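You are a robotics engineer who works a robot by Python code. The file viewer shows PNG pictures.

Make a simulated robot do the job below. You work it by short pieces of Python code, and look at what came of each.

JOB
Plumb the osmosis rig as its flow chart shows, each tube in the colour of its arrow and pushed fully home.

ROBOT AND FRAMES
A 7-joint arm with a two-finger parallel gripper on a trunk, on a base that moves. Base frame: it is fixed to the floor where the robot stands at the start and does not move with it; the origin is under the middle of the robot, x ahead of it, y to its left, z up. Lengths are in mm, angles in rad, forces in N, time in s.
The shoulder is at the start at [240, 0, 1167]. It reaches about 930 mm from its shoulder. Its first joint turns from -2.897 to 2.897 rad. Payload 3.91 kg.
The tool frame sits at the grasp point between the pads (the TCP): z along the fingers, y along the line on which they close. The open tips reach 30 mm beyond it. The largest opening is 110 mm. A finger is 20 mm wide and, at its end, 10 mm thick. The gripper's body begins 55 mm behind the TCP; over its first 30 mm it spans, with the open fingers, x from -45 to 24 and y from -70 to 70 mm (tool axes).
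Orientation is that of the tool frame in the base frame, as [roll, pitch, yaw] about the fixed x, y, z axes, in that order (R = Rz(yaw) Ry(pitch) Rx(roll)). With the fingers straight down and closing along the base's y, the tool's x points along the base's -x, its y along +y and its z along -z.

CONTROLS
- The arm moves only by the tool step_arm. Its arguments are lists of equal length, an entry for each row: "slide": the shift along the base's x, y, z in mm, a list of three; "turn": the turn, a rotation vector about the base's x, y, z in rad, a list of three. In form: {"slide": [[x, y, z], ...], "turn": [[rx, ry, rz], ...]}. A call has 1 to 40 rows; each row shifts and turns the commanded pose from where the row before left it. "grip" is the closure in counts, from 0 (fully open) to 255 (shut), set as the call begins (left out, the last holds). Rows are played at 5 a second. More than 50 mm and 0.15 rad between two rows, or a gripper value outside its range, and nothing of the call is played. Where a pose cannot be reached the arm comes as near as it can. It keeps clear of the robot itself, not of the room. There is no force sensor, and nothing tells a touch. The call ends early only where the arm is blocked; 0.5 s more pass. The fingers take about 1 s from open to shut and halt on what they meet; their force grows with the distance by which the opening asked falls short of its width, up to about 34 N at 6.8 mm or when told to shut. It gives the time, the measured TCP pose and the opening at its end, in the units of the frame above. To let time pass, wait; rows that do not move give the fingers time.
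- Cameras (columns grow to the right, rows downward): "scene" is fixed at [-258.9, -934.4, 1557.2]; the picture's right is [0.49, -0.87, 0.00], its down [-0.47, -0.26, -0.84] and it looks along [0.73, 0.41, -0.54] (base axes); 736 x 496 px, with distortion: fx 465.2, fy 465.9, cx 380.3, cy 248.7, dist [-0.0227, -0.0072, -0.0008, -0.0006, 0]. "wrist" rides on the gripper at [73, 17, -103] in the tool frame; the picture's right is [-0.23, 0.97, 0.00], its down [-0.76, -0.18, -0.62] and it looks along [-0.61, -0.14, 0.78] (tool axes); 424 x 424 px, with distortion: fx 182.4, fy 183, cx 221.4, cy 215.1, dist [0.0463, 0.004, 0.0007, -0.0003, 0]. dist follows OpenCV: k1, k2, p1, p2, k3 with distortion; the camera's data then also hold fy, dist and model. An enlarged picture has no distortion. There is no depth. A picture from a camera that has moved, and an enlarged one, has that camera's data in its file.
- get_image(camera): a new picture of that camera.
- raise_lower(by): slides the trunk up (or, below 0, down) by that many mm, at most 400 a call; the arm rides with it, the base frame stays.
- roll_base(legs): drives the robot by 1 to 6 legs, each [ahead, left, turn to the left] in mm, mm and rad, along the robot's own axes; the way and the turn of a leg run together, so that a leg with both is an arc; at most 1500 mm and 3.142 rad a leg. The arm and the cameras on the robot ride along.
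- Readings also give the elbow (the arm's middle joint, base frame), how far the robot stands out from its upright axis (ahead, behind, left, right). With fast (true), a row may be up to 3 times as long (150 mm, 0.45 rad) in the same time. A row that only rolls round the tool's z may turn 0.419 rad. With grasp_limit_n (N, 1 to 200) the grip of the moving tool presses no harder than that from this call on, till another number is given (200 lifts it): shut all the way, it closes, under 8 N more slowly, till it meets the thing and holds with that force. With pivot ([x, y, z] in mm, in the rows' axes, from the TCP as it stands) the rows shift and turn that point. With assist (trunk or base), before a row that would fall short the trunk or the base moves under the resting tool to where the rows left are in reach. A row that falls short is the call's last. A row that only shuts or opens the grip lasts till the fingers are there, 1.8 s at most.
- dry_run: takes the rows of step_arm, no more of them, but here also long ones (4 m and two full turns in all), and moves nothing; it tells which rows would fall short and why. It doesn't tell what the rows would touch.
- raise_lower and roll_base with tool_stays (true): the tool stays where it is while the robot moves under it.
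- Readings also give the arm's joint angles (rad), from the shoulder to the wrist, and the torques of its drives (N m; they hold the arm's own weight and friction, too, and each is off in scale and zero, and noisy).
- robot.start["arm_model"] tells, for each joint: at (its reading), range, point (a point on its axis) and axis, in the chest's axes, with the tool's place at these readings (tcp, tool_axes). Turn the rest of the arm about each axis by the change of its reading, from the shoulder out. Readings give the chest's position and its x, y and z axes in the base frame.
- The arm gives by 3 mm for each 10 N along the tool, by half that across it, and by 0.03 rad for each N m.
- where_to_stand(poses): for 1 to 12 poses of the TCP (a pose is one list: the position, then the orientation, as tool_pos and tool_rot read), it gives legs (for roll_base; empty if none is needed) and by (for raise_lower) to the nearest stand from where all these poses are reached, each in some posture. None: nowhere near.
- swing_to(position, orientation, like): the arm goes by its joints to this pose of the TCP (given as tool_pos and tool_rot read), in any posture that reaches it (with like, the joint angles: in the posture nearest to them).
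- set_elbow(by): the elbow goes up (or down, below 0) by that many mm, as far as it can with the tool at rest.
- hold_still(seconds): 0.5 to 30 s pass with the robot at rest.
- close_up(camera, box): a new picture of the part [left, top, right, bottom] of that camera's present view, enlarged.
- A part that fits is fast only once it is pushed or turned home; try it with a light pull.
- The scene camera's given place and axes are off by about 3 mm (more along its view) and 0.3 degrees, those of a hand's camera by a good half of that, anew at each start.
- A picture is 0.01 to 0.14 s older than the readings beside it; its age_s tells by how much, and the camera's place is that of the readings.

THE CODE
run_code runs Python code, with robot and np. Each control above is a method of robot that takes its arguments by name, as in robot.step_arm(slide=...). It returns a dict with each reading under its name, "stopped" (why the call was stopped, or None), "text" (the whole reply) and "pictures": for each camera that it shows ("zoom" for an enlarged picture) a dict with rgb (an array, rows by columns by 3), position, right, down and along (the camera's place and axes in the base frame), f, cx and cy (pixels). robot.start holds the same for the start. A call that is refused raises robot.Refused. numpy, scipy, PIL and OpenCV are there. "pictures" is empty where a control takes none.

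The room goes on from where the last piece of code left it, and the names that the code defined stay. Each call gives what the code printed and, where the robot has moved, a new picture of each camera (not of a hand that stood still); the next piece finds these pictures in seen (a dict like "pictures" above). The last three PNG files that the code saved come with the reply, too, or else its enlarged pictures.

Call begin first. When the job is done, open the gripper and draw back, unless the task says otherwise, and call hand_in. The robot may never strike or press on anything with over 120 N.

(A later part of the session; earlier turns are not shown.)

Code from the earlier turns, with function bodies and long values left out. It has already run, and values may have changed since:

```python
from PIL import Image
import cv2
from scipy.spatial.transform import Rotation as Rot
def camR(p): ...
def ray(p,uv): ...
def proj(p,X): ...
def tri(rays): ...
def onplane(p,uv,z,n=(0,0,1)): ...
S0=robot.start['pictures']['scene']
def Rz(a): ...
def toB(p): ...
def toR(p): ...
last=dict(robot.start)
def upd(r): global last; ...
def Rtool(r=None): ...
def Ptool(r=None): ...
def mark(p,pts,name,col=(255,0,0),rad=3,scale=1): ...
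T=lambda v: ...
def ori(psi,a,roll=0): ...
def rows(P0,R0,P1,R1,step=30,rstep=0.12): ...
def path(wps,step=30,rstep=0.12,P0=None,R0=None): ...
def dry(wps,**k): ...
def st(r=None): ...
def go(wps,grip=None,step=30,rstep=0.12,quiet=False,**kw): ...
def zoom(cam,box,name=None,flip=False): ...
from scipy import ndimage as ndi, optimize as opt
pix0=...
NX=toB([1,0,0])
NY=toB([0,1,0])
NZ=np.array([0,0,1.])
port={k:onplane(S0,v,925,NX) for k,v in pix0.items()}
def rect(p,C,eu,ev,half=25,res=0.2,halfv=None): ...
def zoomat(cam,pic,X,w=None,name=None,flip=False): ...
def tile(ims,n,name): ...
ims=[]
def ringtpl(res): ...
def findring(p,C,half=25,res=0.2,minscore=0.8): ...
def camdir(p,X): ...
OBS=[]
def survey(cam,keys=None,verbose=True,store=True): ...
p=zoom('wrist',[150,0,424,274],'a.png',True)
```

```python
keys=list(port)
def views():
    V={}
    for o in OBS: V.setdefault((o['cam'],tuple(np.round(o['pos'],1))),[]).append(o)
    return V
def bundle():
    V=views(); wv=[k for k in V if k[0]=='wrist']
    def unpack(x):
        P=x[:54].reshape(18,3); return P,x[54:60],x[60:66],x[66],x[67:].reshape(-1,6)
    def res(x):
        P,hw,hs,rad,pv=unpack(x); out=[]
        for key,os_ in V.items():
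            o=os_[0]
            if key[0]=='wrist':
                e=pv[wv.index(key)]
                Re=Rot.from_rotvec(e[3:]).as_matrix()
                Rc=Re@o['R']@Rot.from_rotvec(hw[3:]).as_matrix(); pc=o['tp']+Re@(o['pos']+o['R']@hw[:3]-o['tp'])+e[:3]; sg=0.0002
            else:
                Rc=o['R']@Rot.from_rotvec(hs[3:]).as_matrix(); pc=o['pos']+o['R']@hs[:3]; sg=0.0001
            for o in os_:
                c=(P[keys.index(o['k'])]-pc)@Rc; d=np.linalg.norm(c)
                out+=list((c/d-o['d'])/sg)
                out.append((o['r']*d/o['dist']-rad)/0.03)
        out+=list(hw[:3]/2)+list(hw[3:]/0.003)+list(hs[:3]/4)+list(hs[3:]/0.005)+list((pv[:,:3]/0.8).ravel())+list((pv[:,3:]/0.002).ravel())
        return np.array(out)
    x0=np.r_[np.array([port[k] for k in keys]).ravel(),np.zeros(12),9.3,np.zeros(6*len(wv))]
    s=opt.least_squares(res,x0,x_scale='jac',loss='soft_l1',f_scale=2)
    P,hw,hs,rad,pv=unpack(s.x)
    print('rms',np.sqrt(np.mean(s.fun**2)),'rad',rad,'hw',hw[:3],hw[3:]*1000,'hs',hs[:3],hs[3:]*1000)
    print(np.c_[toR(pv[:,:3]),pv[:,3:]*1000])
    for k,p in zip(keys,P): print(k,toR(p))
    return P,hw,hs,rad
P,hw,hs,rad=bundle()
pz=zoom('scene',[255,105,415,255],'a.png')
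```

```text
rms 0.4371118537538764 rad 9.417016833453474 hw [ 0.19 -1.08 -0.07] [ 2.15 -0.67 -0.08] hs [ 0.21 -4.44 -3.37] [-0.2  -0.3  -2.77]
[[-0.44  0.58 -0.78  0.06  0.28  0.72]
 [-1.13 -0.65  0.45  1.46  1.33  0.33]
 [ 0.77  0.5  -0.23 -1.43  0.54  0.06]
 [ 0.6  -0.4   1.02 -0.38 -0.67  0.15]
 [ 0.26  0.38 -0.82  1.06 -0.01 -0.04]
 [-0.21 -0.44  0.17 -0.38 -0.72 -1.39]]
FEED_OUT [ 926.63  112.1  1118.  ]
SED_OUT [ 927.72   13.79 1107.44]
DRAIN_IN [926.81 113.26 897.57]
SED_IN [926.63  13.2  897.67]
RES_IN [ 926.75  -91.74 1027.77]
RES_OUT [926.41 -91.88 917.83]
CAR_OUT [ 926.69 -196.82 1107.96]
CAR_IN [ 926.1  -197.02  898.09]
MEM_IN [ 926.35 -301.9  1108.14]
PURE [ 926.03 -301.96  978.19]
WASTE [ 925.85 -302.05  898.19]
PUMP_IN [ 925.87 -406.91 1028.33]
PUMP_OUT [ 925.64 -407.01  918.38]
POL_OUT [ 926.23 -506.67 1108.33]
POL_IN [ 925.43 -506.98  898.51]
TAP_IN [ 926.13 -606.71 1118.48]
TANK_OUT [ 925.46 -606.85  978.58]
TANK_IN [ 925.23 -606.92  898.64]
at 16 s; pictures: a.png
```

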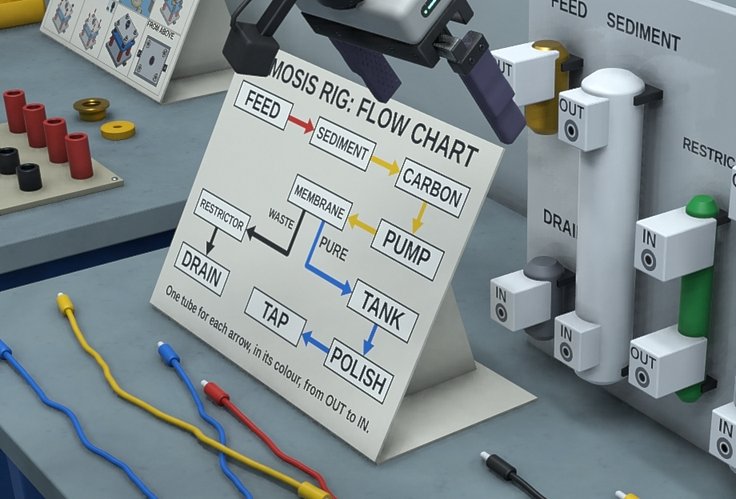

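```python
for k,X in zip(keys,P): port[k]=X.copy()
HW=hw.copy();HS=hs.copy()
def fix(p,cam):
    h=HW if cam=='wrist' else HS
    q=dict(p); R0=camR(p); R1=R0@Rot.from_rotvec(h[3:]).as_matrix()
    q['position']=np.array(p['position'])+R0@h[:3]; q['right'],q['down'],q['along']=R1.T
    return q
a=fix(pz,'scene');b=fix(p,'wrist')
for n,u,v in [('topR',(503,147),(172,187)),('backR',(537,399),(224,311)),('blk2 tip',(481,456),(247,388))]:
    X,e=tri([ray(a,u),ray(b,(423-v[0],423-v[1]))]);print(n,toR(X),e)
for n,u in [('frontR',(377,462)),('frontL',(149,302)),('backR',(537,399)),('strut',(475,377))]:
    print(n,toR(onplane(a,u,810)))
p1=zoom('scene',[325,135,425,250],'a.png')
```

```text
topR [ 892.65   63.91 1083.91] [1.56 1.56]
backR [935.58  67.31 820.06] [0.13 0.13]
blk2 tip [827.81   9.33 824.45] [0.54 0.54]
frontR [758.13  76.81 810.  ]
frontL [736.11 505.55 810.  ]
backR [946.56  81.3  810.  ]
strut [923.75 153.87 810.  ]
at 16 s; pictures: a.png
```

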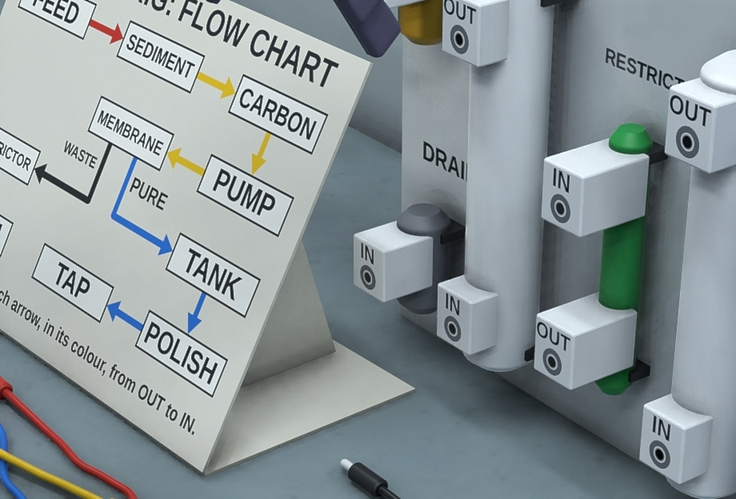

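```python
cmdP=Ptool();cmdR=Rtool()
def go(wps,grip=None,step=30,rstep=0.12,quiet=False,pad=0,**kw):
    global cmdP,cmdR
    S,Tn=path(wps,step,rstep,cmdP,cmdR)
    S+=[[0.,0.,0.]]*pad;Tn+=[[0.,0.,0.]]*pad
    for i in range(0,len(S),40):
        a=dict(slide=S[i:i+40],turn=Tn[i:i+40],**kw)
        if grip is not None: a['grip']=int(grip)
        r=upd(robot.step_arm(**a))
        if r.get('stopped') or 'short' in r['text']:
            print(r['text']); cmdP=Ptool();cmdR=Rtool(); st(); raise RuntimeError('stopped')
        for s,t in zip(a['slide'],a['turn']):
            cmdP=cmdP+np.array(s); cmdR=Rot.from_rotvec(t).as_matrix()@cmdR
    if not quiet: st(); print('   dev',toR(Ptool()-cmdP),'rot mrad',toR(Rot.from_matrix(Rtool()@cmdR.T).as_rotvec())*1000)
    return r
# camera in tool frame (nominal), averaged from the pictures
TC_p=np.mean([o['tR'].T@(o['pos']-o['tp']) for o in OBS if o['cam']=='wrist'],0)
TC_R=Rot.from_matrix([o['tR'].T@o['R'] for o in OBS if o['cam']=='wrist']).mean().as_matrix()
print(TC_p,TC_R, np.std([o['tR'].T@(o['pos']-o['tp']) for o in OBS if o['cam']=='wrist'],0))
RAD=rad
def pnp(obs):
    o=list(obs.values())[0]
    R0=o['R']@Rot.from_rotvec(HW[3:]).as_matrix(); p0=o['pos']+o['R']@HW[:3]
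    def res(x):
        Rc=Rot.from_rotvec(x[3:]).as_matrix()@R0; pc=p0+x[:3]; out=[]
        for k,o in obs.items():
            c=(port[k]-pc)@Rc; d=np.linalg.norm(c); out+=list((c/d-o['d'])/0.0003); out.append((o['r']*d/o['dist']-RAD)/0.03)
        return np.r_[out,x[:3]/3,x[3:]/0.003]
    s=opt.least_squares(res,np.zeros(6),x_scale=[1,1,1,.001,.001,.001])
    Rc=Rot.from_rotvec(s.x[3:]).as_matrix()@R0; pc=p0+s.x[:3]
    Rt=Rc@Rot.from_rotvec(HW[3:]).as_matrix().T@TC_R.T
    pt=pc-Rt@(TC_p+TC_R@HW[:3])
    return pt,Rt,pc,Rc
go([(toB([740,-300,1150]),ori(0,55)),(toB([800,-350,1000]),ori(0,55))])
for d in [(0,0,0),(0,1,0),(0,1,0),(0,-1,0),(0,0,1),(0,0,1),(0,0,-1),(5,0,0),(5,0,0),(-10,0,0),(0,0,0)]:
    go([(cmdP+toB(d),None)],quiet=True)
    ob=survey('wrist',['CAR_IN','WASTE','PURE','PUMP_OUT','TANK_IN'],verbose=False,store=False)
    pt,Rt,_,_=pnp(ob)
    print(len(ob),'cmd',toR(cmdP),'read',toR(Ptool()-cmdP),'vis',toR(pt-cmdP),'rot read',toR(Rot.from_matrix(Rtool()@cmdR.T).as_rotvec())*1000,'vis',toR(Rot.from_matrix(Rt@cmdR.T).as_rotvec())*1000)
Image.fromarray(np.zeros((8,8,3),'u1')).save('a.png')
```

```text
[  72.66   17.88 -103.43] [[-0.23 -0.76 -0.61]
 [ 0.97 -0.18 -0.14]
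 [ 0.   -0.62  0.78]] [0.73 0.96 0.78]
t=19.3 tcp(rig) [ 799.93 -352.38  998.2 ] psi 0.28 a 55.04 w 109.9 q [-0.78  1.7   1.64  2.05  2.1   1.3   1.77] elb [ 535.24  -21.18 1208.6 ]
   dev [-0.07 -2.38 -1.8 ] rot mrad [13.6   0.83  4.92]
5 cmd [ 800. -350. 1000.] read [-0.12 -2.51 -1.8 ] vis [-0.91 -1.43 -2.49] rot read [11.96  0.84  3.77] vis [12.06  1.01  2.61]
5 cmd [ 800. -349. 1000.] read [-0.11 -1.54 -0.8 ] vis [-0.3  -1.54 -1.55] rot read [11.96  0.84  3.77] vis [11.92  0.78  2.72]
5 cmd [ 800. -348. 1000.] read [ 0.78  0.91 -1.2 ] vis [-0.08 -0.59 -1.46] rot read [11.96  0.84  3.77] vis [11.89  0.83  3.04]
5 cmd [ 800. -349. 1000.] read [-0.   -0.29 -1.1 ] vis [-0.4 -0.9 -1.5] rot read [11.96  0.84  3.77] vis [12.03  1.2   2.48]
5 cmd [ 800. -349. 1001.] read [ 0.36 -1.88 -0.6 ] vis [ 0.3  -1.69 -1.54] rot read [11.96  0.81 -0.23] vis [12.09  0.61  2.41]
5 cmd [ 800. -349. 1002.] read [-0.25 -1.71 -1.2 ] vis [ 0.35 -1.71 -1.52] rot read [11.96  0.84  4.77] vis [11.94  0.78  2.5 ]
5 cmd [ 800. -349. 1001.] read [ 1.28 -1.47  0.9 ] vis [ 0.94 -0.95 -0.41] rot read [11.96  0.84  4.77] vis [12.23  0.96  2.73]
5 cmd [ 805. -349. 1001.] read [ 1.25 -0.6  -0.3 ] vis [ 1.04 -1.4  -0.54] rot read [11.97  1.83  1.77] vis [12.22  1.26  2.22]
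5 cmd [ 810. -349. 1001.] read [ 1.16 -0.85  0.6 ] vis [ 1.22 -1.23 -0.39] rot read [11.97  1.83  1.77] vis [11.93  1.3   2.25]
5 cmd [ 800. -349. 1001.] read [ 2.02 -0.17 -0.1 ] vis [ 1.04 -1.03 -0.56] rot read [11.15  1.84  3.19] vis [12.19 -0.57  3.02]
5 cmd [ 800. -349. 1001.] read [ 1.98 -0.08 -0.  ] vis [ 0.97 -0.92 -0.58] rot read [11.15  1.84  3.19] vis [12.17 -0.15  2.72]
at 25 s; pictures: scene, wrist, a.png
```

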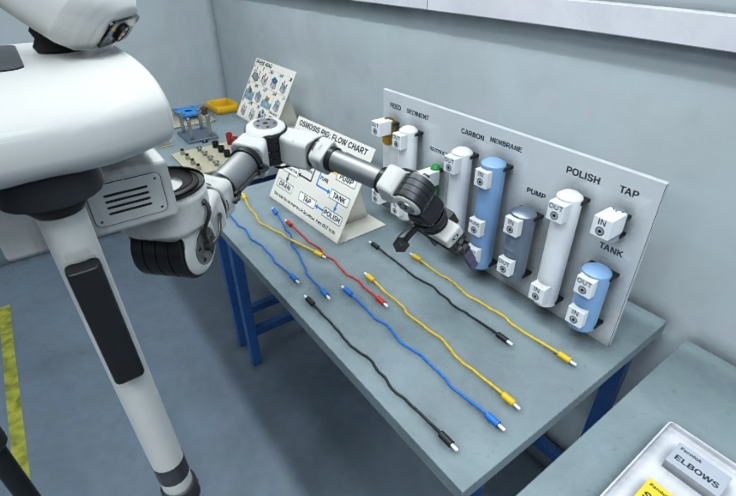

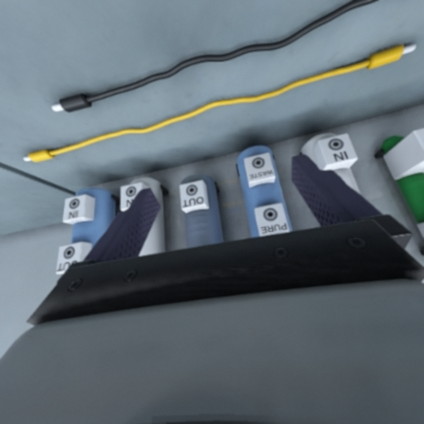

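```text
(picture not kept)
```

```python
def snap(cam='wrist'):
    r=robot.get_image(camera=cam)
    if 'tool_pos' in r: upd(r)
    return r['pictures'][cam]
r=robot.get_image(camera='wrist'); print(r.keys())
p=r['pictures']['wrist']; print(Rtool().T@(p['position']-Ptool()), Rtool().T@camR(p))
p=robot.start['pictures']['wrist']; print(Rtool(robot.start).T@(p['position']-Ptool(robot.start)), (Rtool(robot.start).T@camR(p))*1000)
go([(toB([800,-200,1020]),ori(30,60)),(toB([800,-90,930]),ori(60,60))],grip=150)
W=snap(); ob=survey('wrist',verbose=False,store=False); print(ob.keys())
tip=toB([827.8,9.3,824.5])
z1=zoomat('wrist',W,tip-NY*22,name='a.png',flip=True)
S=snap('scene'); z2=zoomat('scene',S,tip-NY*22,w=100,name='b.png')
```

```text
dict_keys(['stopped', 'text', 'taken', 'pictures'])
[  73.71   17.8  -104.09] [[-0.23 -0.76 -0.61]
 [ 0.97 -0.18 -0.14]
 [-0.   -0.62  0.78]]
[  71.71   17.02 -104.52] [[-226.84 -760.85 -607.99]
 [ 973.93 -177.48 -141.27]
 [  -0.42 -624.18  781.28]]
t=27.3 tcp(rig) [801.2  -89.78 931.1 ] psi 60.24 a 59.74 w 45.7 q [-1.03  1.62  1.76  1.81  2.07  1.53  1.26] elb [ 473.38   39.79 1175.3 ]
   dev [1.2  0.22 1.1 ] rot mrad [7.96 4.98 4.21]
dict_keys(['SED_IN', 'RES_OUT'])
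at 27 s; pictures: scene, wrist, a.png, b.png
```

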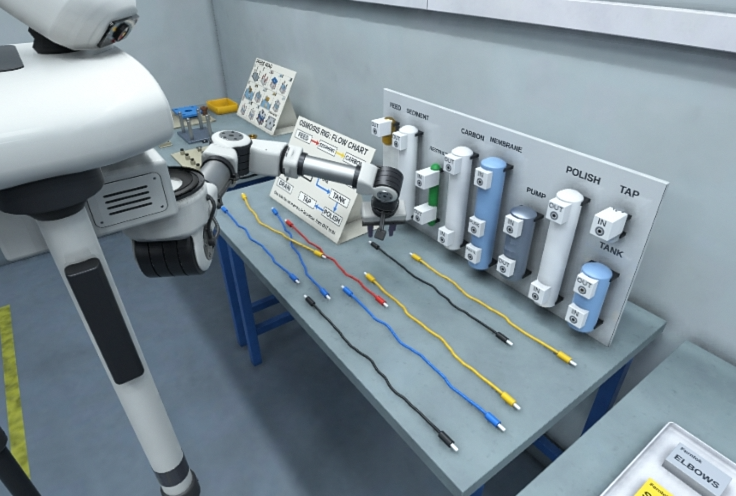

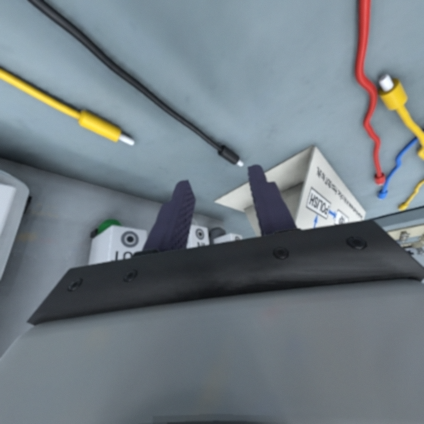

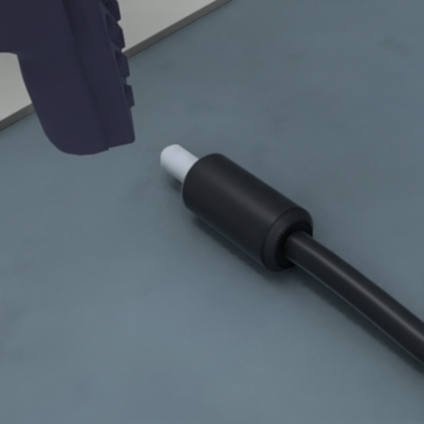

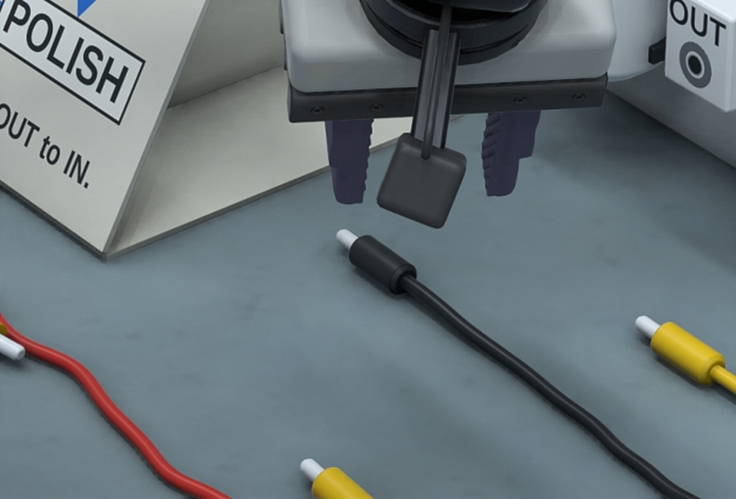

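```python
pt,Rt,pc,Rc=pnp(ob); print(toR(pt-Ptool()), toR(pc-fix(W,'wrist')['position']))
def setcam(p,pc,Rc):
    q=dict(p); q['position']=pc; q['right'],q['down'],q['along']=Rc.T; return q
zw=setcam(zoom('wrist',[70,90,141,161]),pc,Rc)
Image.fromarray(cv2.resize(zw['rgb'],None,fx=2,fy=2,interpolation=cv2.INTER_CUBIC)).save('a.png')
zs=fix(zoom('scene',[375,230,498,313],'b.png'),'scene')
zs2=fix(zoom('scene',[480,320,603,403],'c.png'),'scene')
```

```text
[-1.53  2.2  -1.89] [-1.31  2.55 -1.34]
at 27 s; pictures: a.png, b.png, c.png
```

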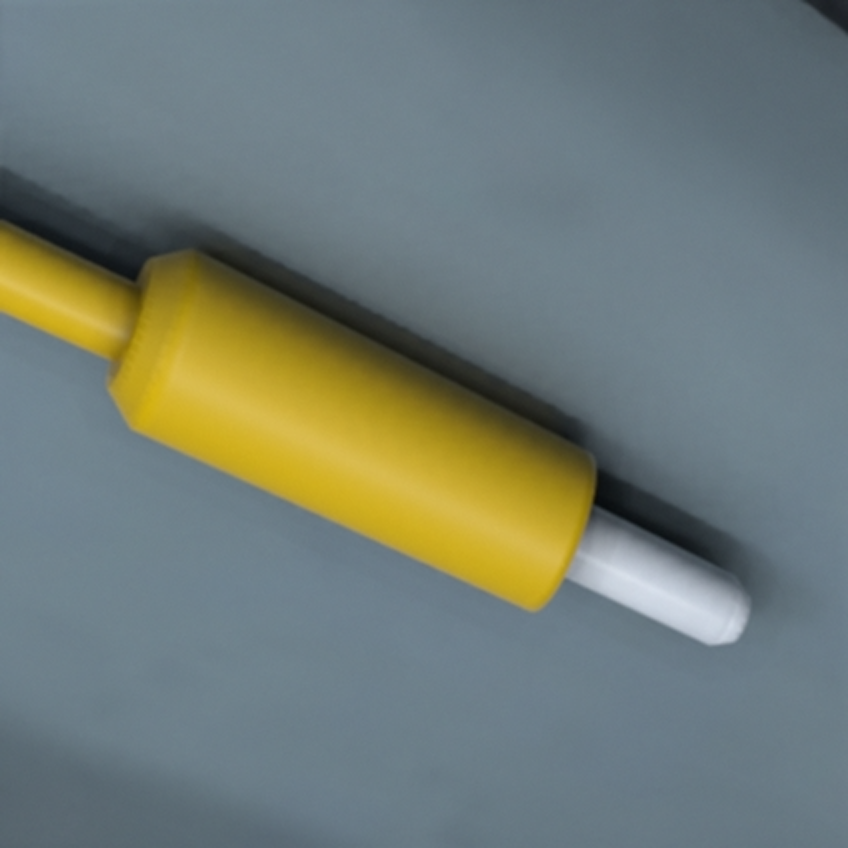

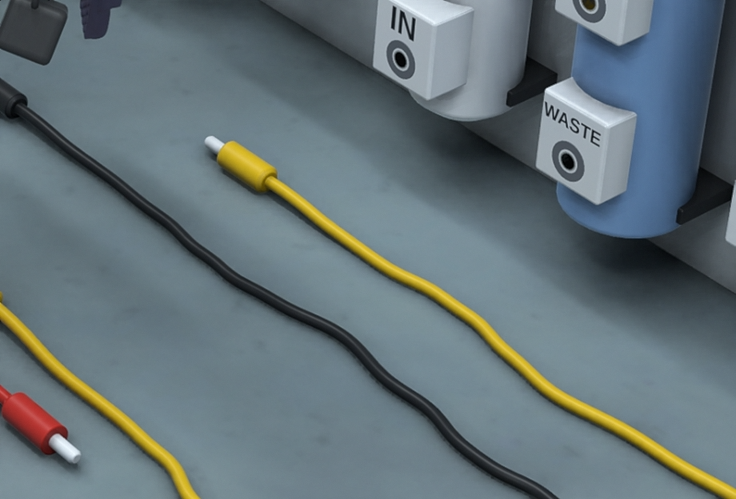

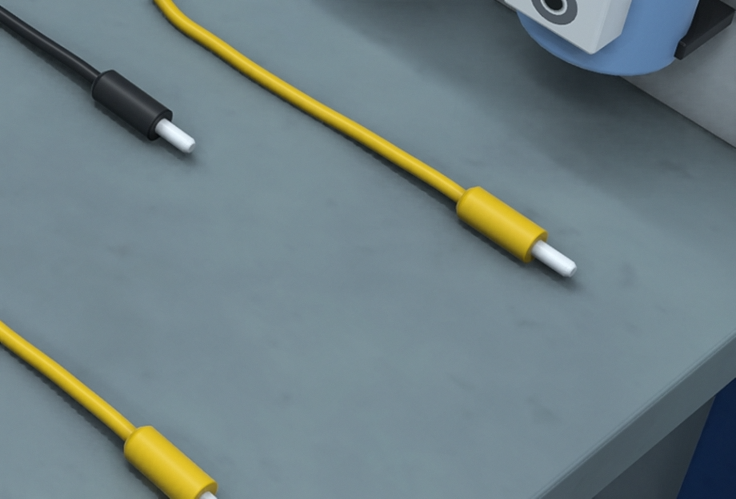

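```python
DIM=dict(Ls=16.,rs=3.2,Lb=34.,rb=7.,Lc=3.5,rc=5.,ct=1.0)
def prof(D):
    stem=[(0,D['rs']),(D['Ls']-D['ct'],D['rs']),(D['Ls'],D['rs']-D['ct'])]
    slv=[(0,D['rb']-0.4),(-0.4,D['rb']),(-D['Lb']+D['Lc'],D['rb']),(-D['Lb'],D['rc'])]
    return stem,slv
def frame(d):
    d=d/np.linalg.norm(d); a=np.cross(d,[0,0,1.]) if abs(d[2])<0.9 else np.cross(d,[1.,0,0]); a/=np.linalg.norm(a); return d,a,np.cross(d,a)
def pj(p,X):
    if 'dist' in p: return proj(p,X)
    c=(X-p['position'])@p.setdefault('_R',camR(p)); return c[:,:2]/c[:,2:]*p['f']+[p['cx'],p['cy']]
TH=np.linspace(0,2*np.pi,90,endpoint=False)
def cloud(C,d,pr):
    d,a,b=frame(d); pr=np.array(pr)
    return (C+pr[:,0,None,None]*d+pr[:,1,None,None]*(np.cos(TH)[None,:,None]*a+np.sin(TH)[None,:,None]*b)).reshape(-1,3)
def outline(p,C,d,D,spacing=4):
    hs=[];out=[]
    for part,pr in enumerate(prof(D)):
        u=pj(p,cloud(C,d,pr)); idx=cv2.convexHull(u.astype('f4'),returnPoints=False).ravel(); hs.append((u,idx))
    tube=cv2.convexHull(pj(p,cloud(C,d,[(-D['Lb'],4.2),(-D['Lb']-25,6)])).astype('f4'))
    for part,(u,idx) in enumerate(hs):
        other=hs[1-part][0][hs[1-part][1]].astype('f4'); cen=u[idx].mean(0); acc=0
        for i,j in zip(idx,np.roll(idx,-1)):
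            e=u[j]-u[i];L=np.linalg.norm(e)
            if L<1e-6: continue
            n=np.array([e[1],-e[0]])/L
            if n@(u[i]-cen)<0:n=-n
            while acc<L:
                t=acc/L;q=u[i]+e*t;acc+=spacing
                if cv2.pointPolygonTest(other,(float(q[0]),float(q[1])),True)>-2: continue
                if cv2.pointPolygonTest(tube,(float(q[0]),float(q[1])),True)>-1: continue
                out.append((part,i,j,t,q[0],q[1],n[0],n[1]))
            acc-=L
    return np.array(out)
def edges(p,ol,rng):
    if '_g' not in p: p['_g']=cv2.GaussianBlur(np.sqrt(p['rgb'].astype('f4')/255)*255,(0,0),0.8)
    g=p['_g']; s=np.arange(-rng,rng+.01,0.25)
    xs=ol[:,4,None]+ol[:,6,None]*s;ys=ol[:,5,None]+ol[:,7,None]*s
    v=cv2.remap(g,xs.astype('f4'),ys.astype('f4'),cv2.INTER_CUBIC,borderMode=cv2.BORDER_REPLICATE)
    gr=np.linalg.norm(ndi.gaussian_filter1d(v,2,axis=1,order=1,mode='nearest'),axis=2)*4
    k=np.argmax(gr*np.exp(-0.5*(s/(0.8*rng))**2),1); off=np.zeros(len(ol));mag=np.zeros(len(ol))
    for i,kk in enumerate(k):
        while 0<kk<len(s)-1 and gr[i,kk+1]>gr[i,kk]: kk+=1
        while 0<kk<len(s)-1 and gr[i,kk-1]>gr[i,kk]: kk-=1
        if 0<kk<len(s)-1:
            a,b,c=gr[i,kk-1:kk+2]; off[i]=s[kk]+0.25*0.5*(a-c)/(a-2*b+c-1e-9); mag[i]=b
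    H,W=g.shape[:2]; ins=(ol[:,4]>3)&(ol[:,4]<W-4)&(ol[:,5]>3)&(ol[:,5]<H-4)
    return off,np.clip((mag-1.5)/6,0,1)*ins
def fitgen(pics,model,x0,prior=None,rngs=(12,8,5,4,3,3),mask=None):
    """model(x,i)->C,d,D for picture i"""
    x=np.array(x0,float)
    for rng in rngs:
        dat=[]
        for i,p in enumerate(pics):
            ol=outline(p,*model(x,i))
            if mask is not None: ol=ol[mask(i,p,ol)]
            off,w=edges(p,ol,rng); dat.append((ol,off,w))
        def res(x):
            out=[]
            for i,(p,(ol,off,w)) in enumerate(zip(pics,dat)):
                C,d,D=model(x,i); us=[pj(p,cloud(C,d,pr)) for pr in prof(D)]; q=np.zeros((len(ol),2))
                for part in (0,1):
                    m=ol[:,0]==part; t=ol[m,3,None]; q[m]=us[part][ol[m,1].astype(int)]*(1-t)+us[part][ol[m,2].astype(int)]*t
                out.append((((q-ol[:,4:6])*ol[:,6:8]).sum(1)-off)*w)
            if prior: out.append(np.array(prior(x)))
            return np.concatenate(out)
        s=opt.least_squares(res,x,loss='cauchy',f_scale=max(0.6,rng/5),x_scale='jac',max_nfev=20); x=s.x
    info=[(int((w>0.3).sum()),round(float(np.median(np.abs(off[w>0.3]))),2) if (w>0.3).any() else None) for ol,off,w in dat]
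    return x,info
def drawplug(p,C,d,D=None,scale=1,crop=None,flip=False):
    ol=outline(p,C,d,D or DIM,5); im=cv2.resize(np.ascontiguousarray(p['rgb']),None,fx=scale,fy=scale,interpolation=cv2.INTER_CUBIC)
    for q in ol[:,4:6]:
        q=(q+.5)*scale-.5; cv2.circle(im,(int(q[0]*16),int(q[1]*16)),12,(255,0,255),-1,cv2.LINE_AA,4)
    if crop:
        c=(pj(p,(C-8*d)[None])[0]*scale).astype(int); H,W=im.shape[:2]; h=min(crop,H//2,W//2); c=np.clip(c,h,[W-h,H-h]); im=im[c[1]-h:c[1]+h,c[0]-h:c[0]+h]
    return im[::-1,::-1] if flip else im
def dvec(az,el=0):
    az,el=np.radians([az,el]); return toB([np.cos(az)*np.cos(el),np.sin(az)*np.cos(el),np.sin(el)])
A,e=tri([ray(zw,(372,309)),ray(zs,(208,141))]);B,e2=tri([ray(zw,(64,161)),ray(zs,(270,182))]);print(toR(A),e,toR(B),e2,np.linalg.norm(A-B))
d0=toR(A-B);az0=np.degrees(np.arctan2(d0[1],d0[0]))
dk=['Ls','rs','Lb','rb','Lc','rc']
def model(x,i): 
    D=dict(DIM);D.update(zip(dk,x[5:11])); return toB(x[:3])+(x[11]*np.array(zs['right']) if i==1 else 0),dvec(x[3],x[4]),D
x,info=fitgen([zw,zs],model,np.r_[toR(A-dvec(az0)*16),az0,0,[DIM[k] for k in dk],0]);print(x,info)
tile([drawplug(p,*model(x,i),scale=2,crop=400) for i,p in enumerate([zw,zs])],2,'a.png')
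```

```text
[ 886.8  -111.15  823.59] [0.09 0.09] [ 886.62 -156.99  824.42] [0.05 0.05] 45.84566524245314
[ 885.67 -135.61  825.24   77.04  -12.7    26.52    3.3    25.11    6.96   44.01    6.69   -0.08] [(158, 0.24), (34, 0.53)]
at 27 s; pictures: a.png
```

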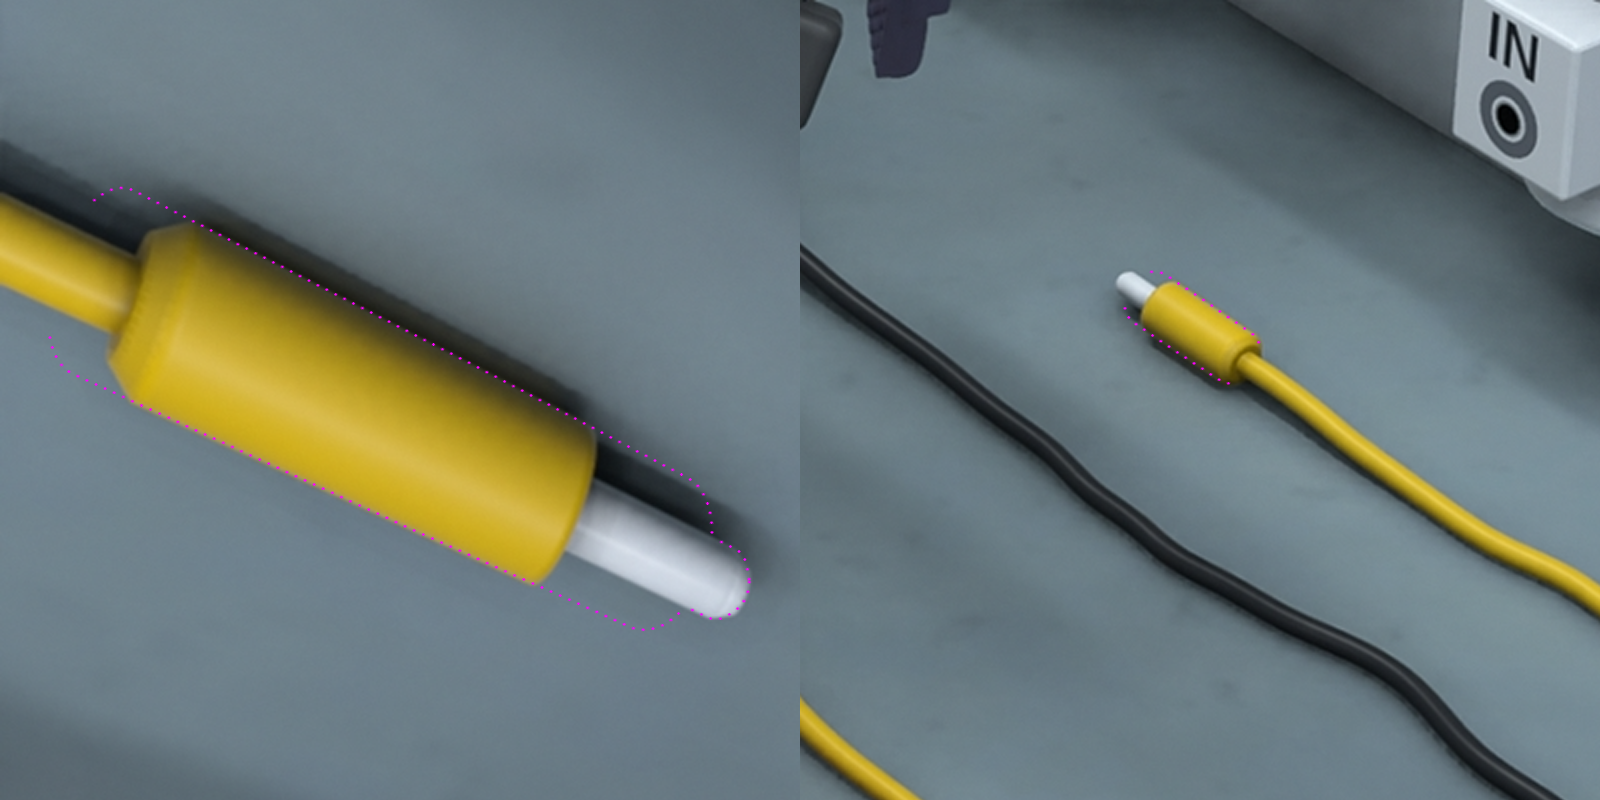

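```python
DIM.update(Ls=14.,Lb=32.,rb=7.,Lc=3.,rc=5.)
x0=np.r_[toR(A-dvec(az0)*14),az0,0,[DIM[k] for k in dk],0]
x,info=fitgen([zw,zs],model,x0,prior=lambda x:(x-x0)/np.array([2,2,2,3,2,1,.3,1,.5,.5,.5,1]),rngs=(8,6,4,3,3));print(x,info)
tile([drawplug(p,*model(x,i),scale=2,crop=400) for i,p in enumerate([zw,zs])],2,'a.png')
```

```text
[ 885.61 -127.07  825.23   89.37   -1.     14.87    3.24   29.86    6.94    1.86    5.14   -0.2 ] [(188, 0.11), (44, 0.36)]
at 27 s; pictures: a.png
```

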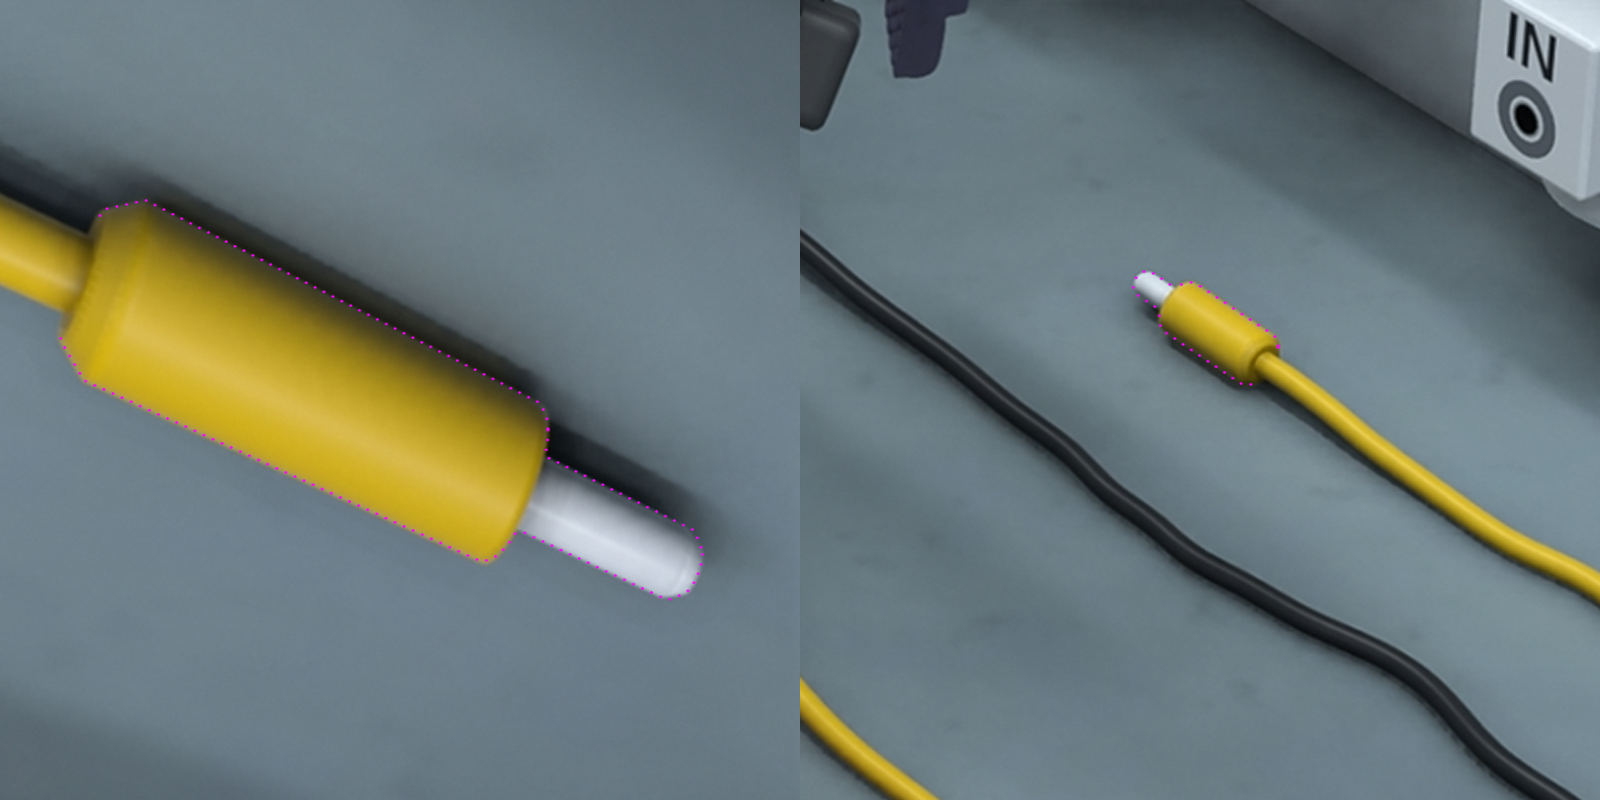

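```python
DIM.update(Ls=15.,rs=3.22,Lb=30.,rb=7.,Lc=2.,rc=5.1)
az=np.arctan2(17,73)
TC_p=np.array([73.0,17.0,-103.4])
TC_R=Rot.from_matrix([o['tR'].T@o['R'] for o in OBS if o['cam']=='wrist']).mean().as_matrix(); print(TC_R*1000)
CP=TC_p+TC_R@HW[:3]; CR=TC_R@Rot.from_rotvec(HW[3:]).as_matrix(); print(CP)
def intool(p): return setcam(p,CP,CR)
ims=[];FZ=[]
for g in (0,150,222):
    go([(cmdP,None)],grip=g,pad=4); w=last['gripper_width']
    W=intool(snap())
    for sgn in(-1,1):
        z=intool(zoomat('wrist',W,np.array([0,sgn*w/2,28.]))); FZ.append((z,sgn*w/2))
        im=cv2.resize(z['rgb'],None,fx=1.3,fy=1.3); im=np.clip(im*1.6,0,255).astype('u1')
        for xx in(-10,10):
            u=(proj(z,[xx,sgn*w/2,30.])+.5)*1.3-.5; cv2.circle(im,(int(u[0]),int(u[1])),2,(255,0,0),-1)
        ims.append(im)
tile(ims[::2]+ims[1::2],3,'a.png')
```

```text
[[-227.09 -761.3  -607.34]
 [ 973.87 -177.36 -141.83]
 [   0.26 -623.68  781.68]]
[  73.82   17.38 -102.78]
t=29.5 tcp(rig) [801.2  -89.78 931.2 ] psi 60.24 a 59.74 w 110.0 q [-1.03  1.62  1.76  1.81  2.07  1.53  1.26] elb [ 471.34   40.97 1177.9 ]
   dev [1.2  0.22 1.2 ] rot mrad [7.96 4.98 4.21]
t=31.5 tcp(rig) [801.2  -89.78 931.1 ] psi 60.24 a 59.74 w 45.6 q [-1.03  1.62  1.76  1.81  2.07  1.53  1.26] elb [ 471.19   38.83 1171.8 ]
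   dev [1.2  0.22 1.1 ] rot mrad [7.96 4.98 4.21]
t=33.1 tcp(rig) [801.2  -89.78 931.1 ] psi 60.24 a 59.74 w 14.7 q [-1.03  1.62  1.76  1.81  2.07  1.53  1.26] elb [ 471.19   38.83 1171.8 ]
   dev [1.2  0.22 1.1 ] rot mrad [7.96 4.98 4.21]
at 33 s; pictures: scene, wrist, a.png
```

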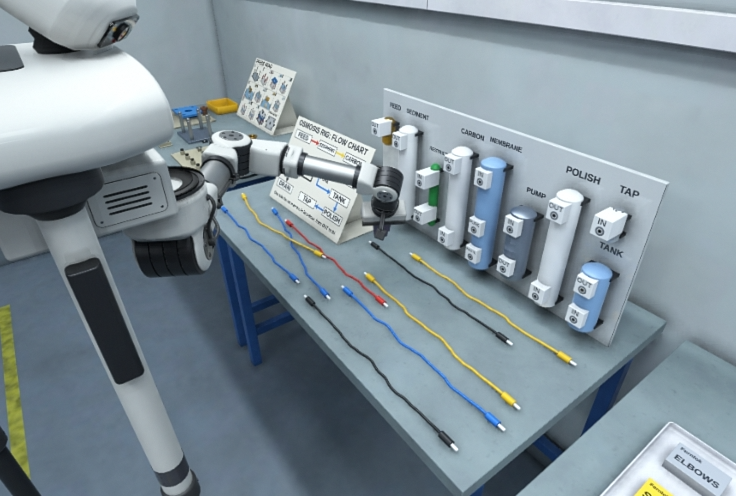

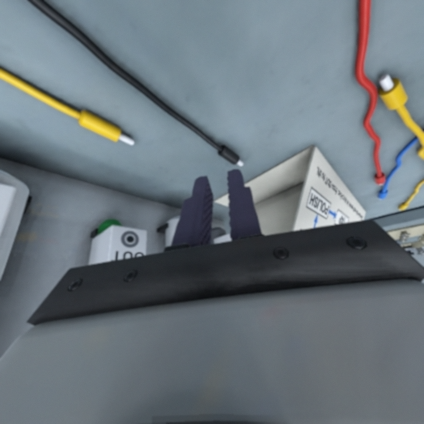

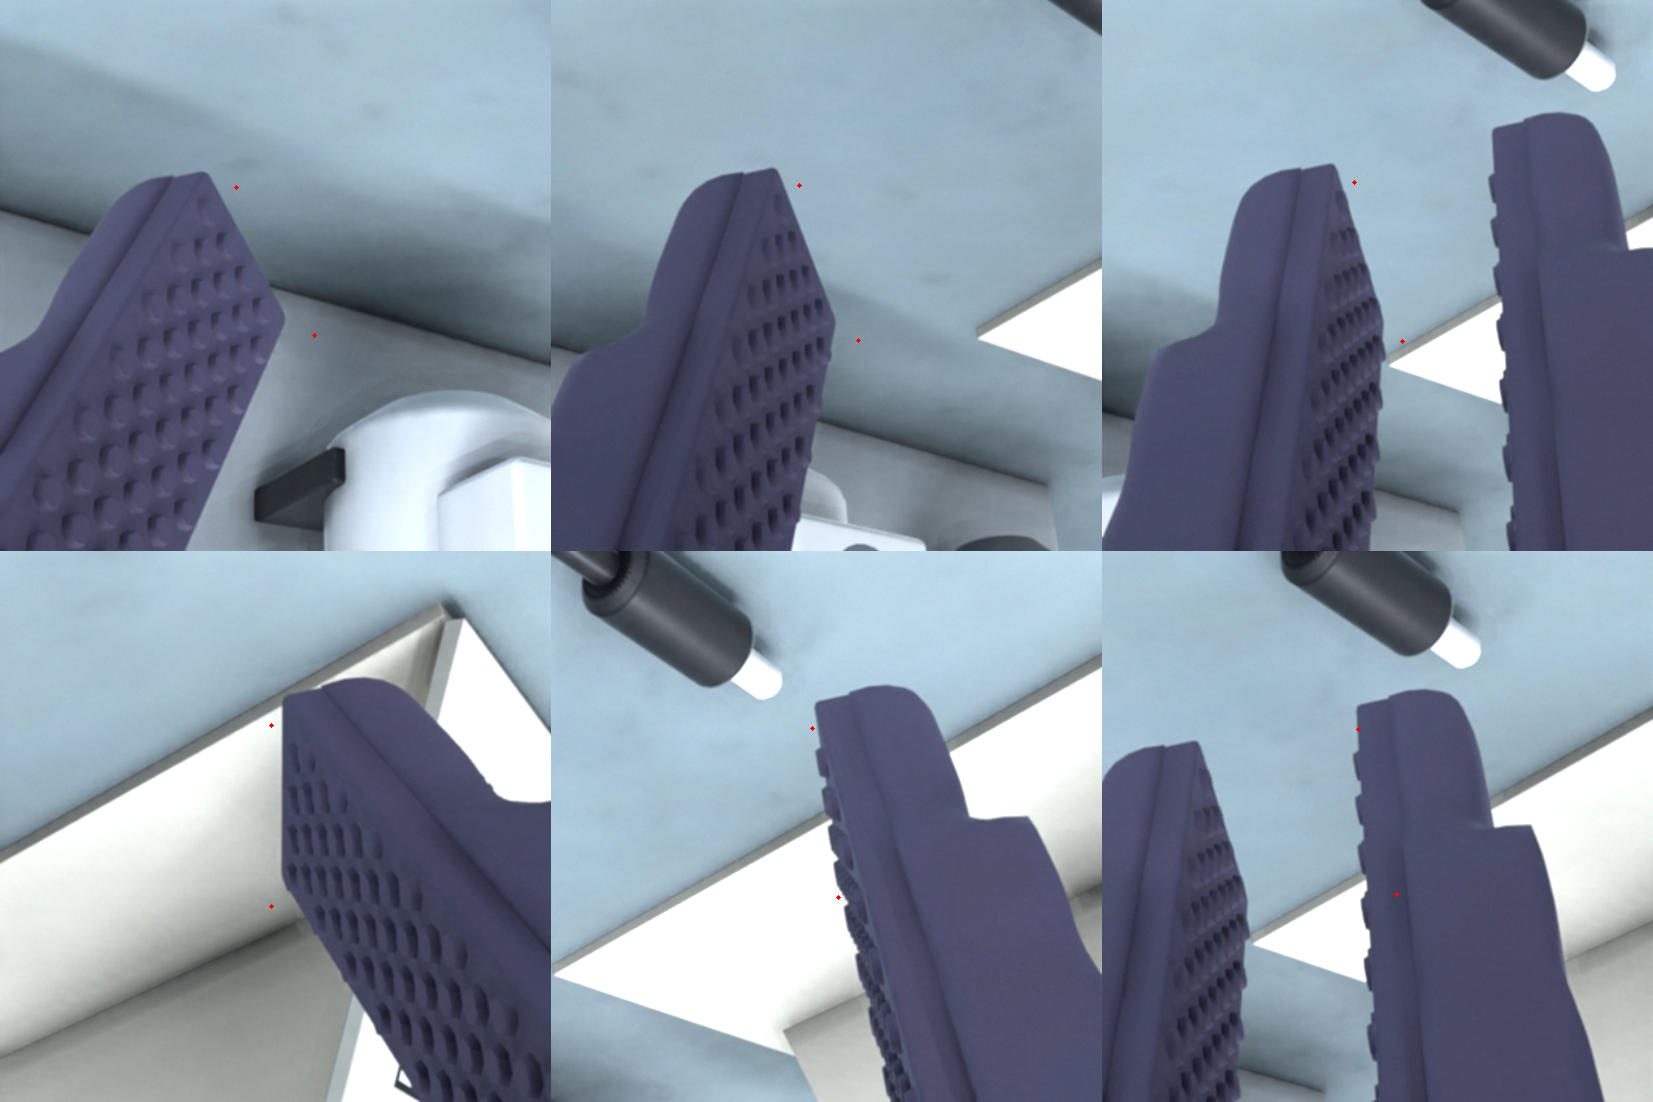

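```python
# pixel picks in the tiled picture: (near corner x=+10),(far corner x=-10)
picks=[((207,170),(286,320)),((283,697-551),(282,882-551)),((776-551,167),(835-551,321)),((814-551,702-551),None),((1335-1102,163),(1384-1102,324)),((1357-1102,705-551),None)]
def resf(x):
    out=[]
    for (z,y),pk in zip(FZ,picks):
        for j,u in enumerate(pk):
            if u is None: continue
            X=np.array([x[0]+(1-2*j)*x[3],x[1]+y+np.sign(y)*x[4],x[2]])
            out+=list(proj(z,X)-((np.array(u)+.5)/1.3-.5))
    return np.array(out)
s=opt.least_squares(resf,[0,0,30,10,0]);print(s.x,s.fun)
```

```text
[ 3.77 -0.26 28.    9.76  0.76] [-0.75 -0.02  0.64 -0.44 -0.12 -0.    0.12 -0.9   0.26 -0.17  0.96  1.51  0.23  0.41 -0.67 -0.2  -0.33 -0.61 -0.22  0.43]
at 33 s; pictures: none, as the robot has not moved
```

```python
def oriI(a,phi=0,psi=0):
    """insertion orientation: pitch a, rolled by phi about the plug axis (phi>0: hand leans to the right)"""
    return Rot.from_rotvec(dvec(psi)*np.radians(phi)).as_matrix()@ori(psi,a)
print(toR(-oriI(55,80)[:,2]))
survey('wrist',verbose=False)
go([(toB([780,-200,1050]),ori(45,50))],grip=0); print(len(survey('wrist',verbose=False)))
for P_,R_ in [([780,-300,1080],oriI(50,40)),([780,-300,1050],oriI(55,80)),([780,-400,1080],oriI(50,0)),([780,-400,1080],oriI(50,-50)),([780,-450,1060],ori(-45,50)),([760,-400,1100],ori(0,25))]:
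    S_,T_=path([(toB(P_),R_)],30,0.12,cmdP,cmdR); t=robot.dry_run(slide=S_,turn=T_)['text']
    if 'every row' not in t: print(P_,t); continue
    go([(toB(P_),R_)],pad=1); print(len(survey('wrist',verbose=False)))
Image.fromarray(np.zeros((8,8,3),'u1')).save('a.png')
```

```text
[-0.57 -0.81  0.14]
t=34.8 tcp(rig) [ 779.52 -200.78 1051.  ] psi 45.20 a 50.01 w 109.7 q [-0.93  1.8   1.59  2.05  2.04  1.68  1.25] elb [ 499.8    10.99 1244.8 ]
   dev [-0.48 -0.78  1.  ] rot mrad [3.48 3.66 3.43]
7
t=37.3 tcp(rig) [ 781.95 -299.77 1079.  ] psi 0.62 a 35.30 w 109.7 q [-0.66  1.97  1.72  2.1   2.13  1.72  1.97] elb [ 541.19  -70.77 1302.7 ]
   dev [ 1.95  0.23 -1.  ] rot mrad [10.43 -5.8   5.8 ]
8
t=39.1 tcp(rig) [ 782.37 -299.47 1050.3 ] psi 1.63 a 7.48 w 109.7 q [-0.23  2.04  2.24  1.93  2.13  2.02  2.09] elb [ 587.08 -202.55 1312.9 ]
   dev [2.37 0.53 0.3 ] rot mrad [11.6  -4.64  0.3 ]
9
t=42.0 tcp(rig) [ 780.83 -401.62 1080.8 ] psi 0.13 a 50.35 w 109.7 q [-0.69  1.81  1.52  2.08  2.03  1.41  1.67] elb [ 545.95  -55.25 1254.  ]
   dev [ 0.83 -1.62  0.8 ] rot mrad [5.84 6.12 2.27]
7
t=44.1 tcp(rig) [ 781.85 -399.97 1080.2 ] psi 0.18 a 29.88 w 109.7 q [-1.    1.34  1.41  2.19  2.14  0.89  1.53] elb [ 482.39   25.51 1088.1 ]
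   dev [1.85 0.03 0.2 ] rot mrad [ 6.64  2.99 -0.42]
8
t=46.5 tcp(rig) [ 781.51 -450.15 1060.  ] psi -44.99 a 50.17 w 109.7 q [-0.77  1.73  1.54  2.02  1.79  0.92  2.55] elb [ 537.66  -28.19 1226.9 ]
   dev [ 1.51 -0.15 -0.  ] rot mrad [10.1  -5.75  0.17]
5
t=48.7 tcp(rig) [ 759.69 -400.75 1101.1 ] psi 0.75 a 24.85 w 109.7 q [-0.72  1.71  1.57  2.33  2.61  1.57  1.47] elb [ 549.01  -44.07 1217.7 ]
   dev [-0.31 -0.75  1.1 ] rot mrad [ 4.47 -2.53 13.01]
8
at 49 s; pictures: scene, wrist, a.png
```

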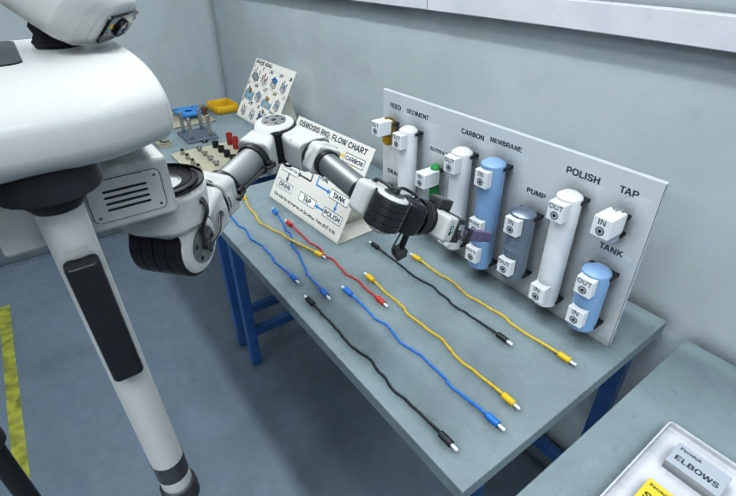

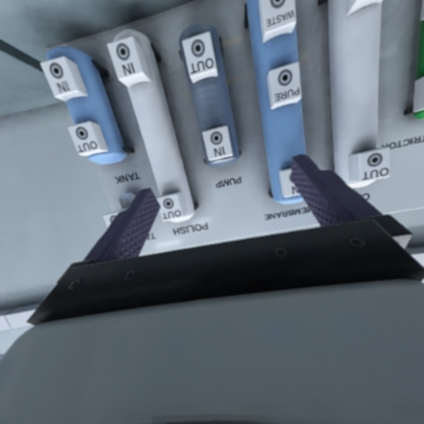

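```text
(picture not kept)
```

```python
for o in OBS:
    if o['cam']=='wrist' and 'avg' not in o:
        Rm=Rot.from_matrix([o['R'],o['tR']@TC_R]).mean().as_matrix()
        o['pos']=0.5*(o['pos']+o['tp']+o['tR']@TC_p); o['R']=Rm; o['avg']=1
P,hw,hs,rad=bundle()
print('cam in tool',TC_p+TC_R@hw[:3])
CP=TC_p+TC_R@hw[:3]; CR=TC_R@Rot.from_rotvec(hw[3:]).as_matrix()
FZ=[(intool(z),y) for z,y in FZ]
s=opt.least_squares(resf,[0,0,30,10,0]);print(s.x)
```

```text
rms 0.3966773965211499 rad 9.410900682297104 hw [1.32 0.15 2.52] [0.31 0.37 0.54] hs [ 1.55 -3.86 -1.52] [ 2.08  0.45 -4.76]
[[ 0.02  0.01 -1.01 -0.24  0.16 -0.01]
 [-0.72 -0.12  0.48  1.51  0.25  0.52]
 [ 0.18  0.32  0.41 -1.06  0.05 -0.1 ]
 [ 0.25  0.19  0.64 -0.58 -0.13 -0.33]
 [-0.03  0.09 -0.38  0.81  0.13 -1.07]
 [-0.13 -0.47  0.36  0.33 -0.73 -0.07]
 [ 0.21  0.03 -0.24  0.08  0.16  0.03]
 [-0.05  0.16  0.11 -0.71  0.05  0.42]
 [ 0.41  0.5   0.29 -0.23  0.26 -0.37]
 [-0.01 -0.22  0.02  0.03  0.14  0.34]
 [-0.15  0.02 -0.33  0.35 -0.45  0.76]
 [ 0.12  0.27 -0.24  0.21  0.85  0.66]
 [-0.28 -0.53 -0.34 -1.03 -0.58  0.47]
 [ 0.09 -0.28 -0.02  0.75  0.68 -1.23]]
FEED_OUT [ 929.48  113.14 1119.41]
SED_OUT [ 929.52   13.52 1109.48]
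DRAIN_IN [929.63 113.41 899.5 ]
SED_IN [929.49  13.41 899.56]
RES_IN [ 929.26  -91.56 1029.59]
RES_OUT [929.29 -91.59 919.65]
CAR_OUT [ 929.06 -196.5  1109.6 ]
CAR_IN [ 929.04 -196.59  899.84]
MEM_IN [ 928.87 -301.45 1109.66]
PURE [ 928.9  -301.45  979.81]
WASTE [ 928.89 -301.5   899.87]
PUMP_IN [ 928.78 -406.33 1029.8 ]
PUMP_OUT [ 928.73 -406.4   919.94]
POL_OUT [ 928.68 -506.19 1109.77]
POL_IN [ 928.63 -506.29  900.01]
TAP_IN [ 928.65 -606.12 1119.82]
TANK_OUT [ 928.56 -606.15  979.96]
TANK_IN [ 928.51 -606.17  900.07]
cam in tool [  71.06   17.91 -101.52]
[ 0.73  0.37 29.13  9.77  0.76]
at 49 s; pictures: none, as the robot has not moved
```

```python
for k,X in zip(keys,P): port[k]=X.copy()
HW=hw.copy();HS=hs.copy();RAD=rad
CP=np.array([70.8,17.75,-101.2]); CR=TC_R@Rot.from_rotvec(HW[3:]).as_matrix(); HW[:3]=TC_R.T@(CP-TC_p)
TZ=820.
def boxedges(lo,hi,R=np.eye(3),o=np.zeros(3)):
    c=np.array([[x,y,z] for x in(lo[0],hi[0]) for y in(lo[1],hi[1]) for z in(lo[2],hi[2])],float)@R.T+o
    return [(c[i],c[j]) for i in range(8) for j in range(i) if bin(i^j).count('1')==1]
def hull(w):
    B=[((-23,-52,-92),(23,52,-55)),((-45,-25,-100),(-20,25,-70))]
    for s in(-1,1):
        for a,b,z0,z1 in((0,10.5,5,30),(0,16,-55,5)):
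            y=sorted([s*(w/2+a),s*(w/2+b)]); B.append(((-10.5,y[0],z0),(10.5,y[1],z1)))
    E=[boxedges(*b) for b in B]
    E.append(boxedges((-16,-16,-32),(16,16,2),CR,CP))
    return E
def drawedges(p,E,Pt,Rt,name,scale=1.5):
    im=cv2.resize(p['rgb'],None,fx=scale,fy=scale,interpolation=cv2.INTER_CUBIC)
    for e in E:
        for a,b in e:
            u=((proj(p,np.array([a,b])@Rt.T+Pt)+.5)*scale-.5).round().astype(int); cv2.line(im,tuple(map(int,u[0])),tuple(map(int,u[1])),(255,0,255),1,cv2.LINE_AA)
    Image.fromarray(im).save(name)
go([(toB([600,-560,1150]),ori(-10,55))],grip=200,pad=1)
S=snap('scene'); z=fix(zoomat('scene',S,Ptool()-80*Rtool()[:,2],w=230),'scene'); drawedges(z,hull(last['gripper_width']),Ptool(),Rtool(),'a.png')
go([(toB([600,-560,1150]),ori(-70,70))],grip=200,pad=1)
S=snap('scene'); z=fix(zoomat('scene',S,Ptool()-80*Rtool()[:,2],w=230),'scene'); drawedges(z,hull(last['gripper_width']),Ptool(),Rtool(),'b.png')
```

```text
t=50.8 tcp(rig) [ 601.01 -560.15 1150.7 ] psi -9.69 a 54.87 w 24.1 q [-0.25  1.88  1.29  2.17  1.76  1.75  1.41] elb [ 594.15 -199.76 1288.8 ]
   dev [ 1.01 -0.15  0.7 ] rot mrad [ 7.36 -3.47  5.45]
t=53.1 tcp(rig) [ 601.29 -560.79 1149.5 ] psi -69.86 a 69.82 w 24.1 q [-0.36  1.68  1.16  2.05  1.45  1.58  2.64] elb [ 605.27 -152.72 1225.2 ]
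   dev [ 1.29 -0.79 -0.5 ] rot mrad [ 0.32 -9.47  2.43]
at 53 s; pictures: scene, wrist, a.png, b.png
```

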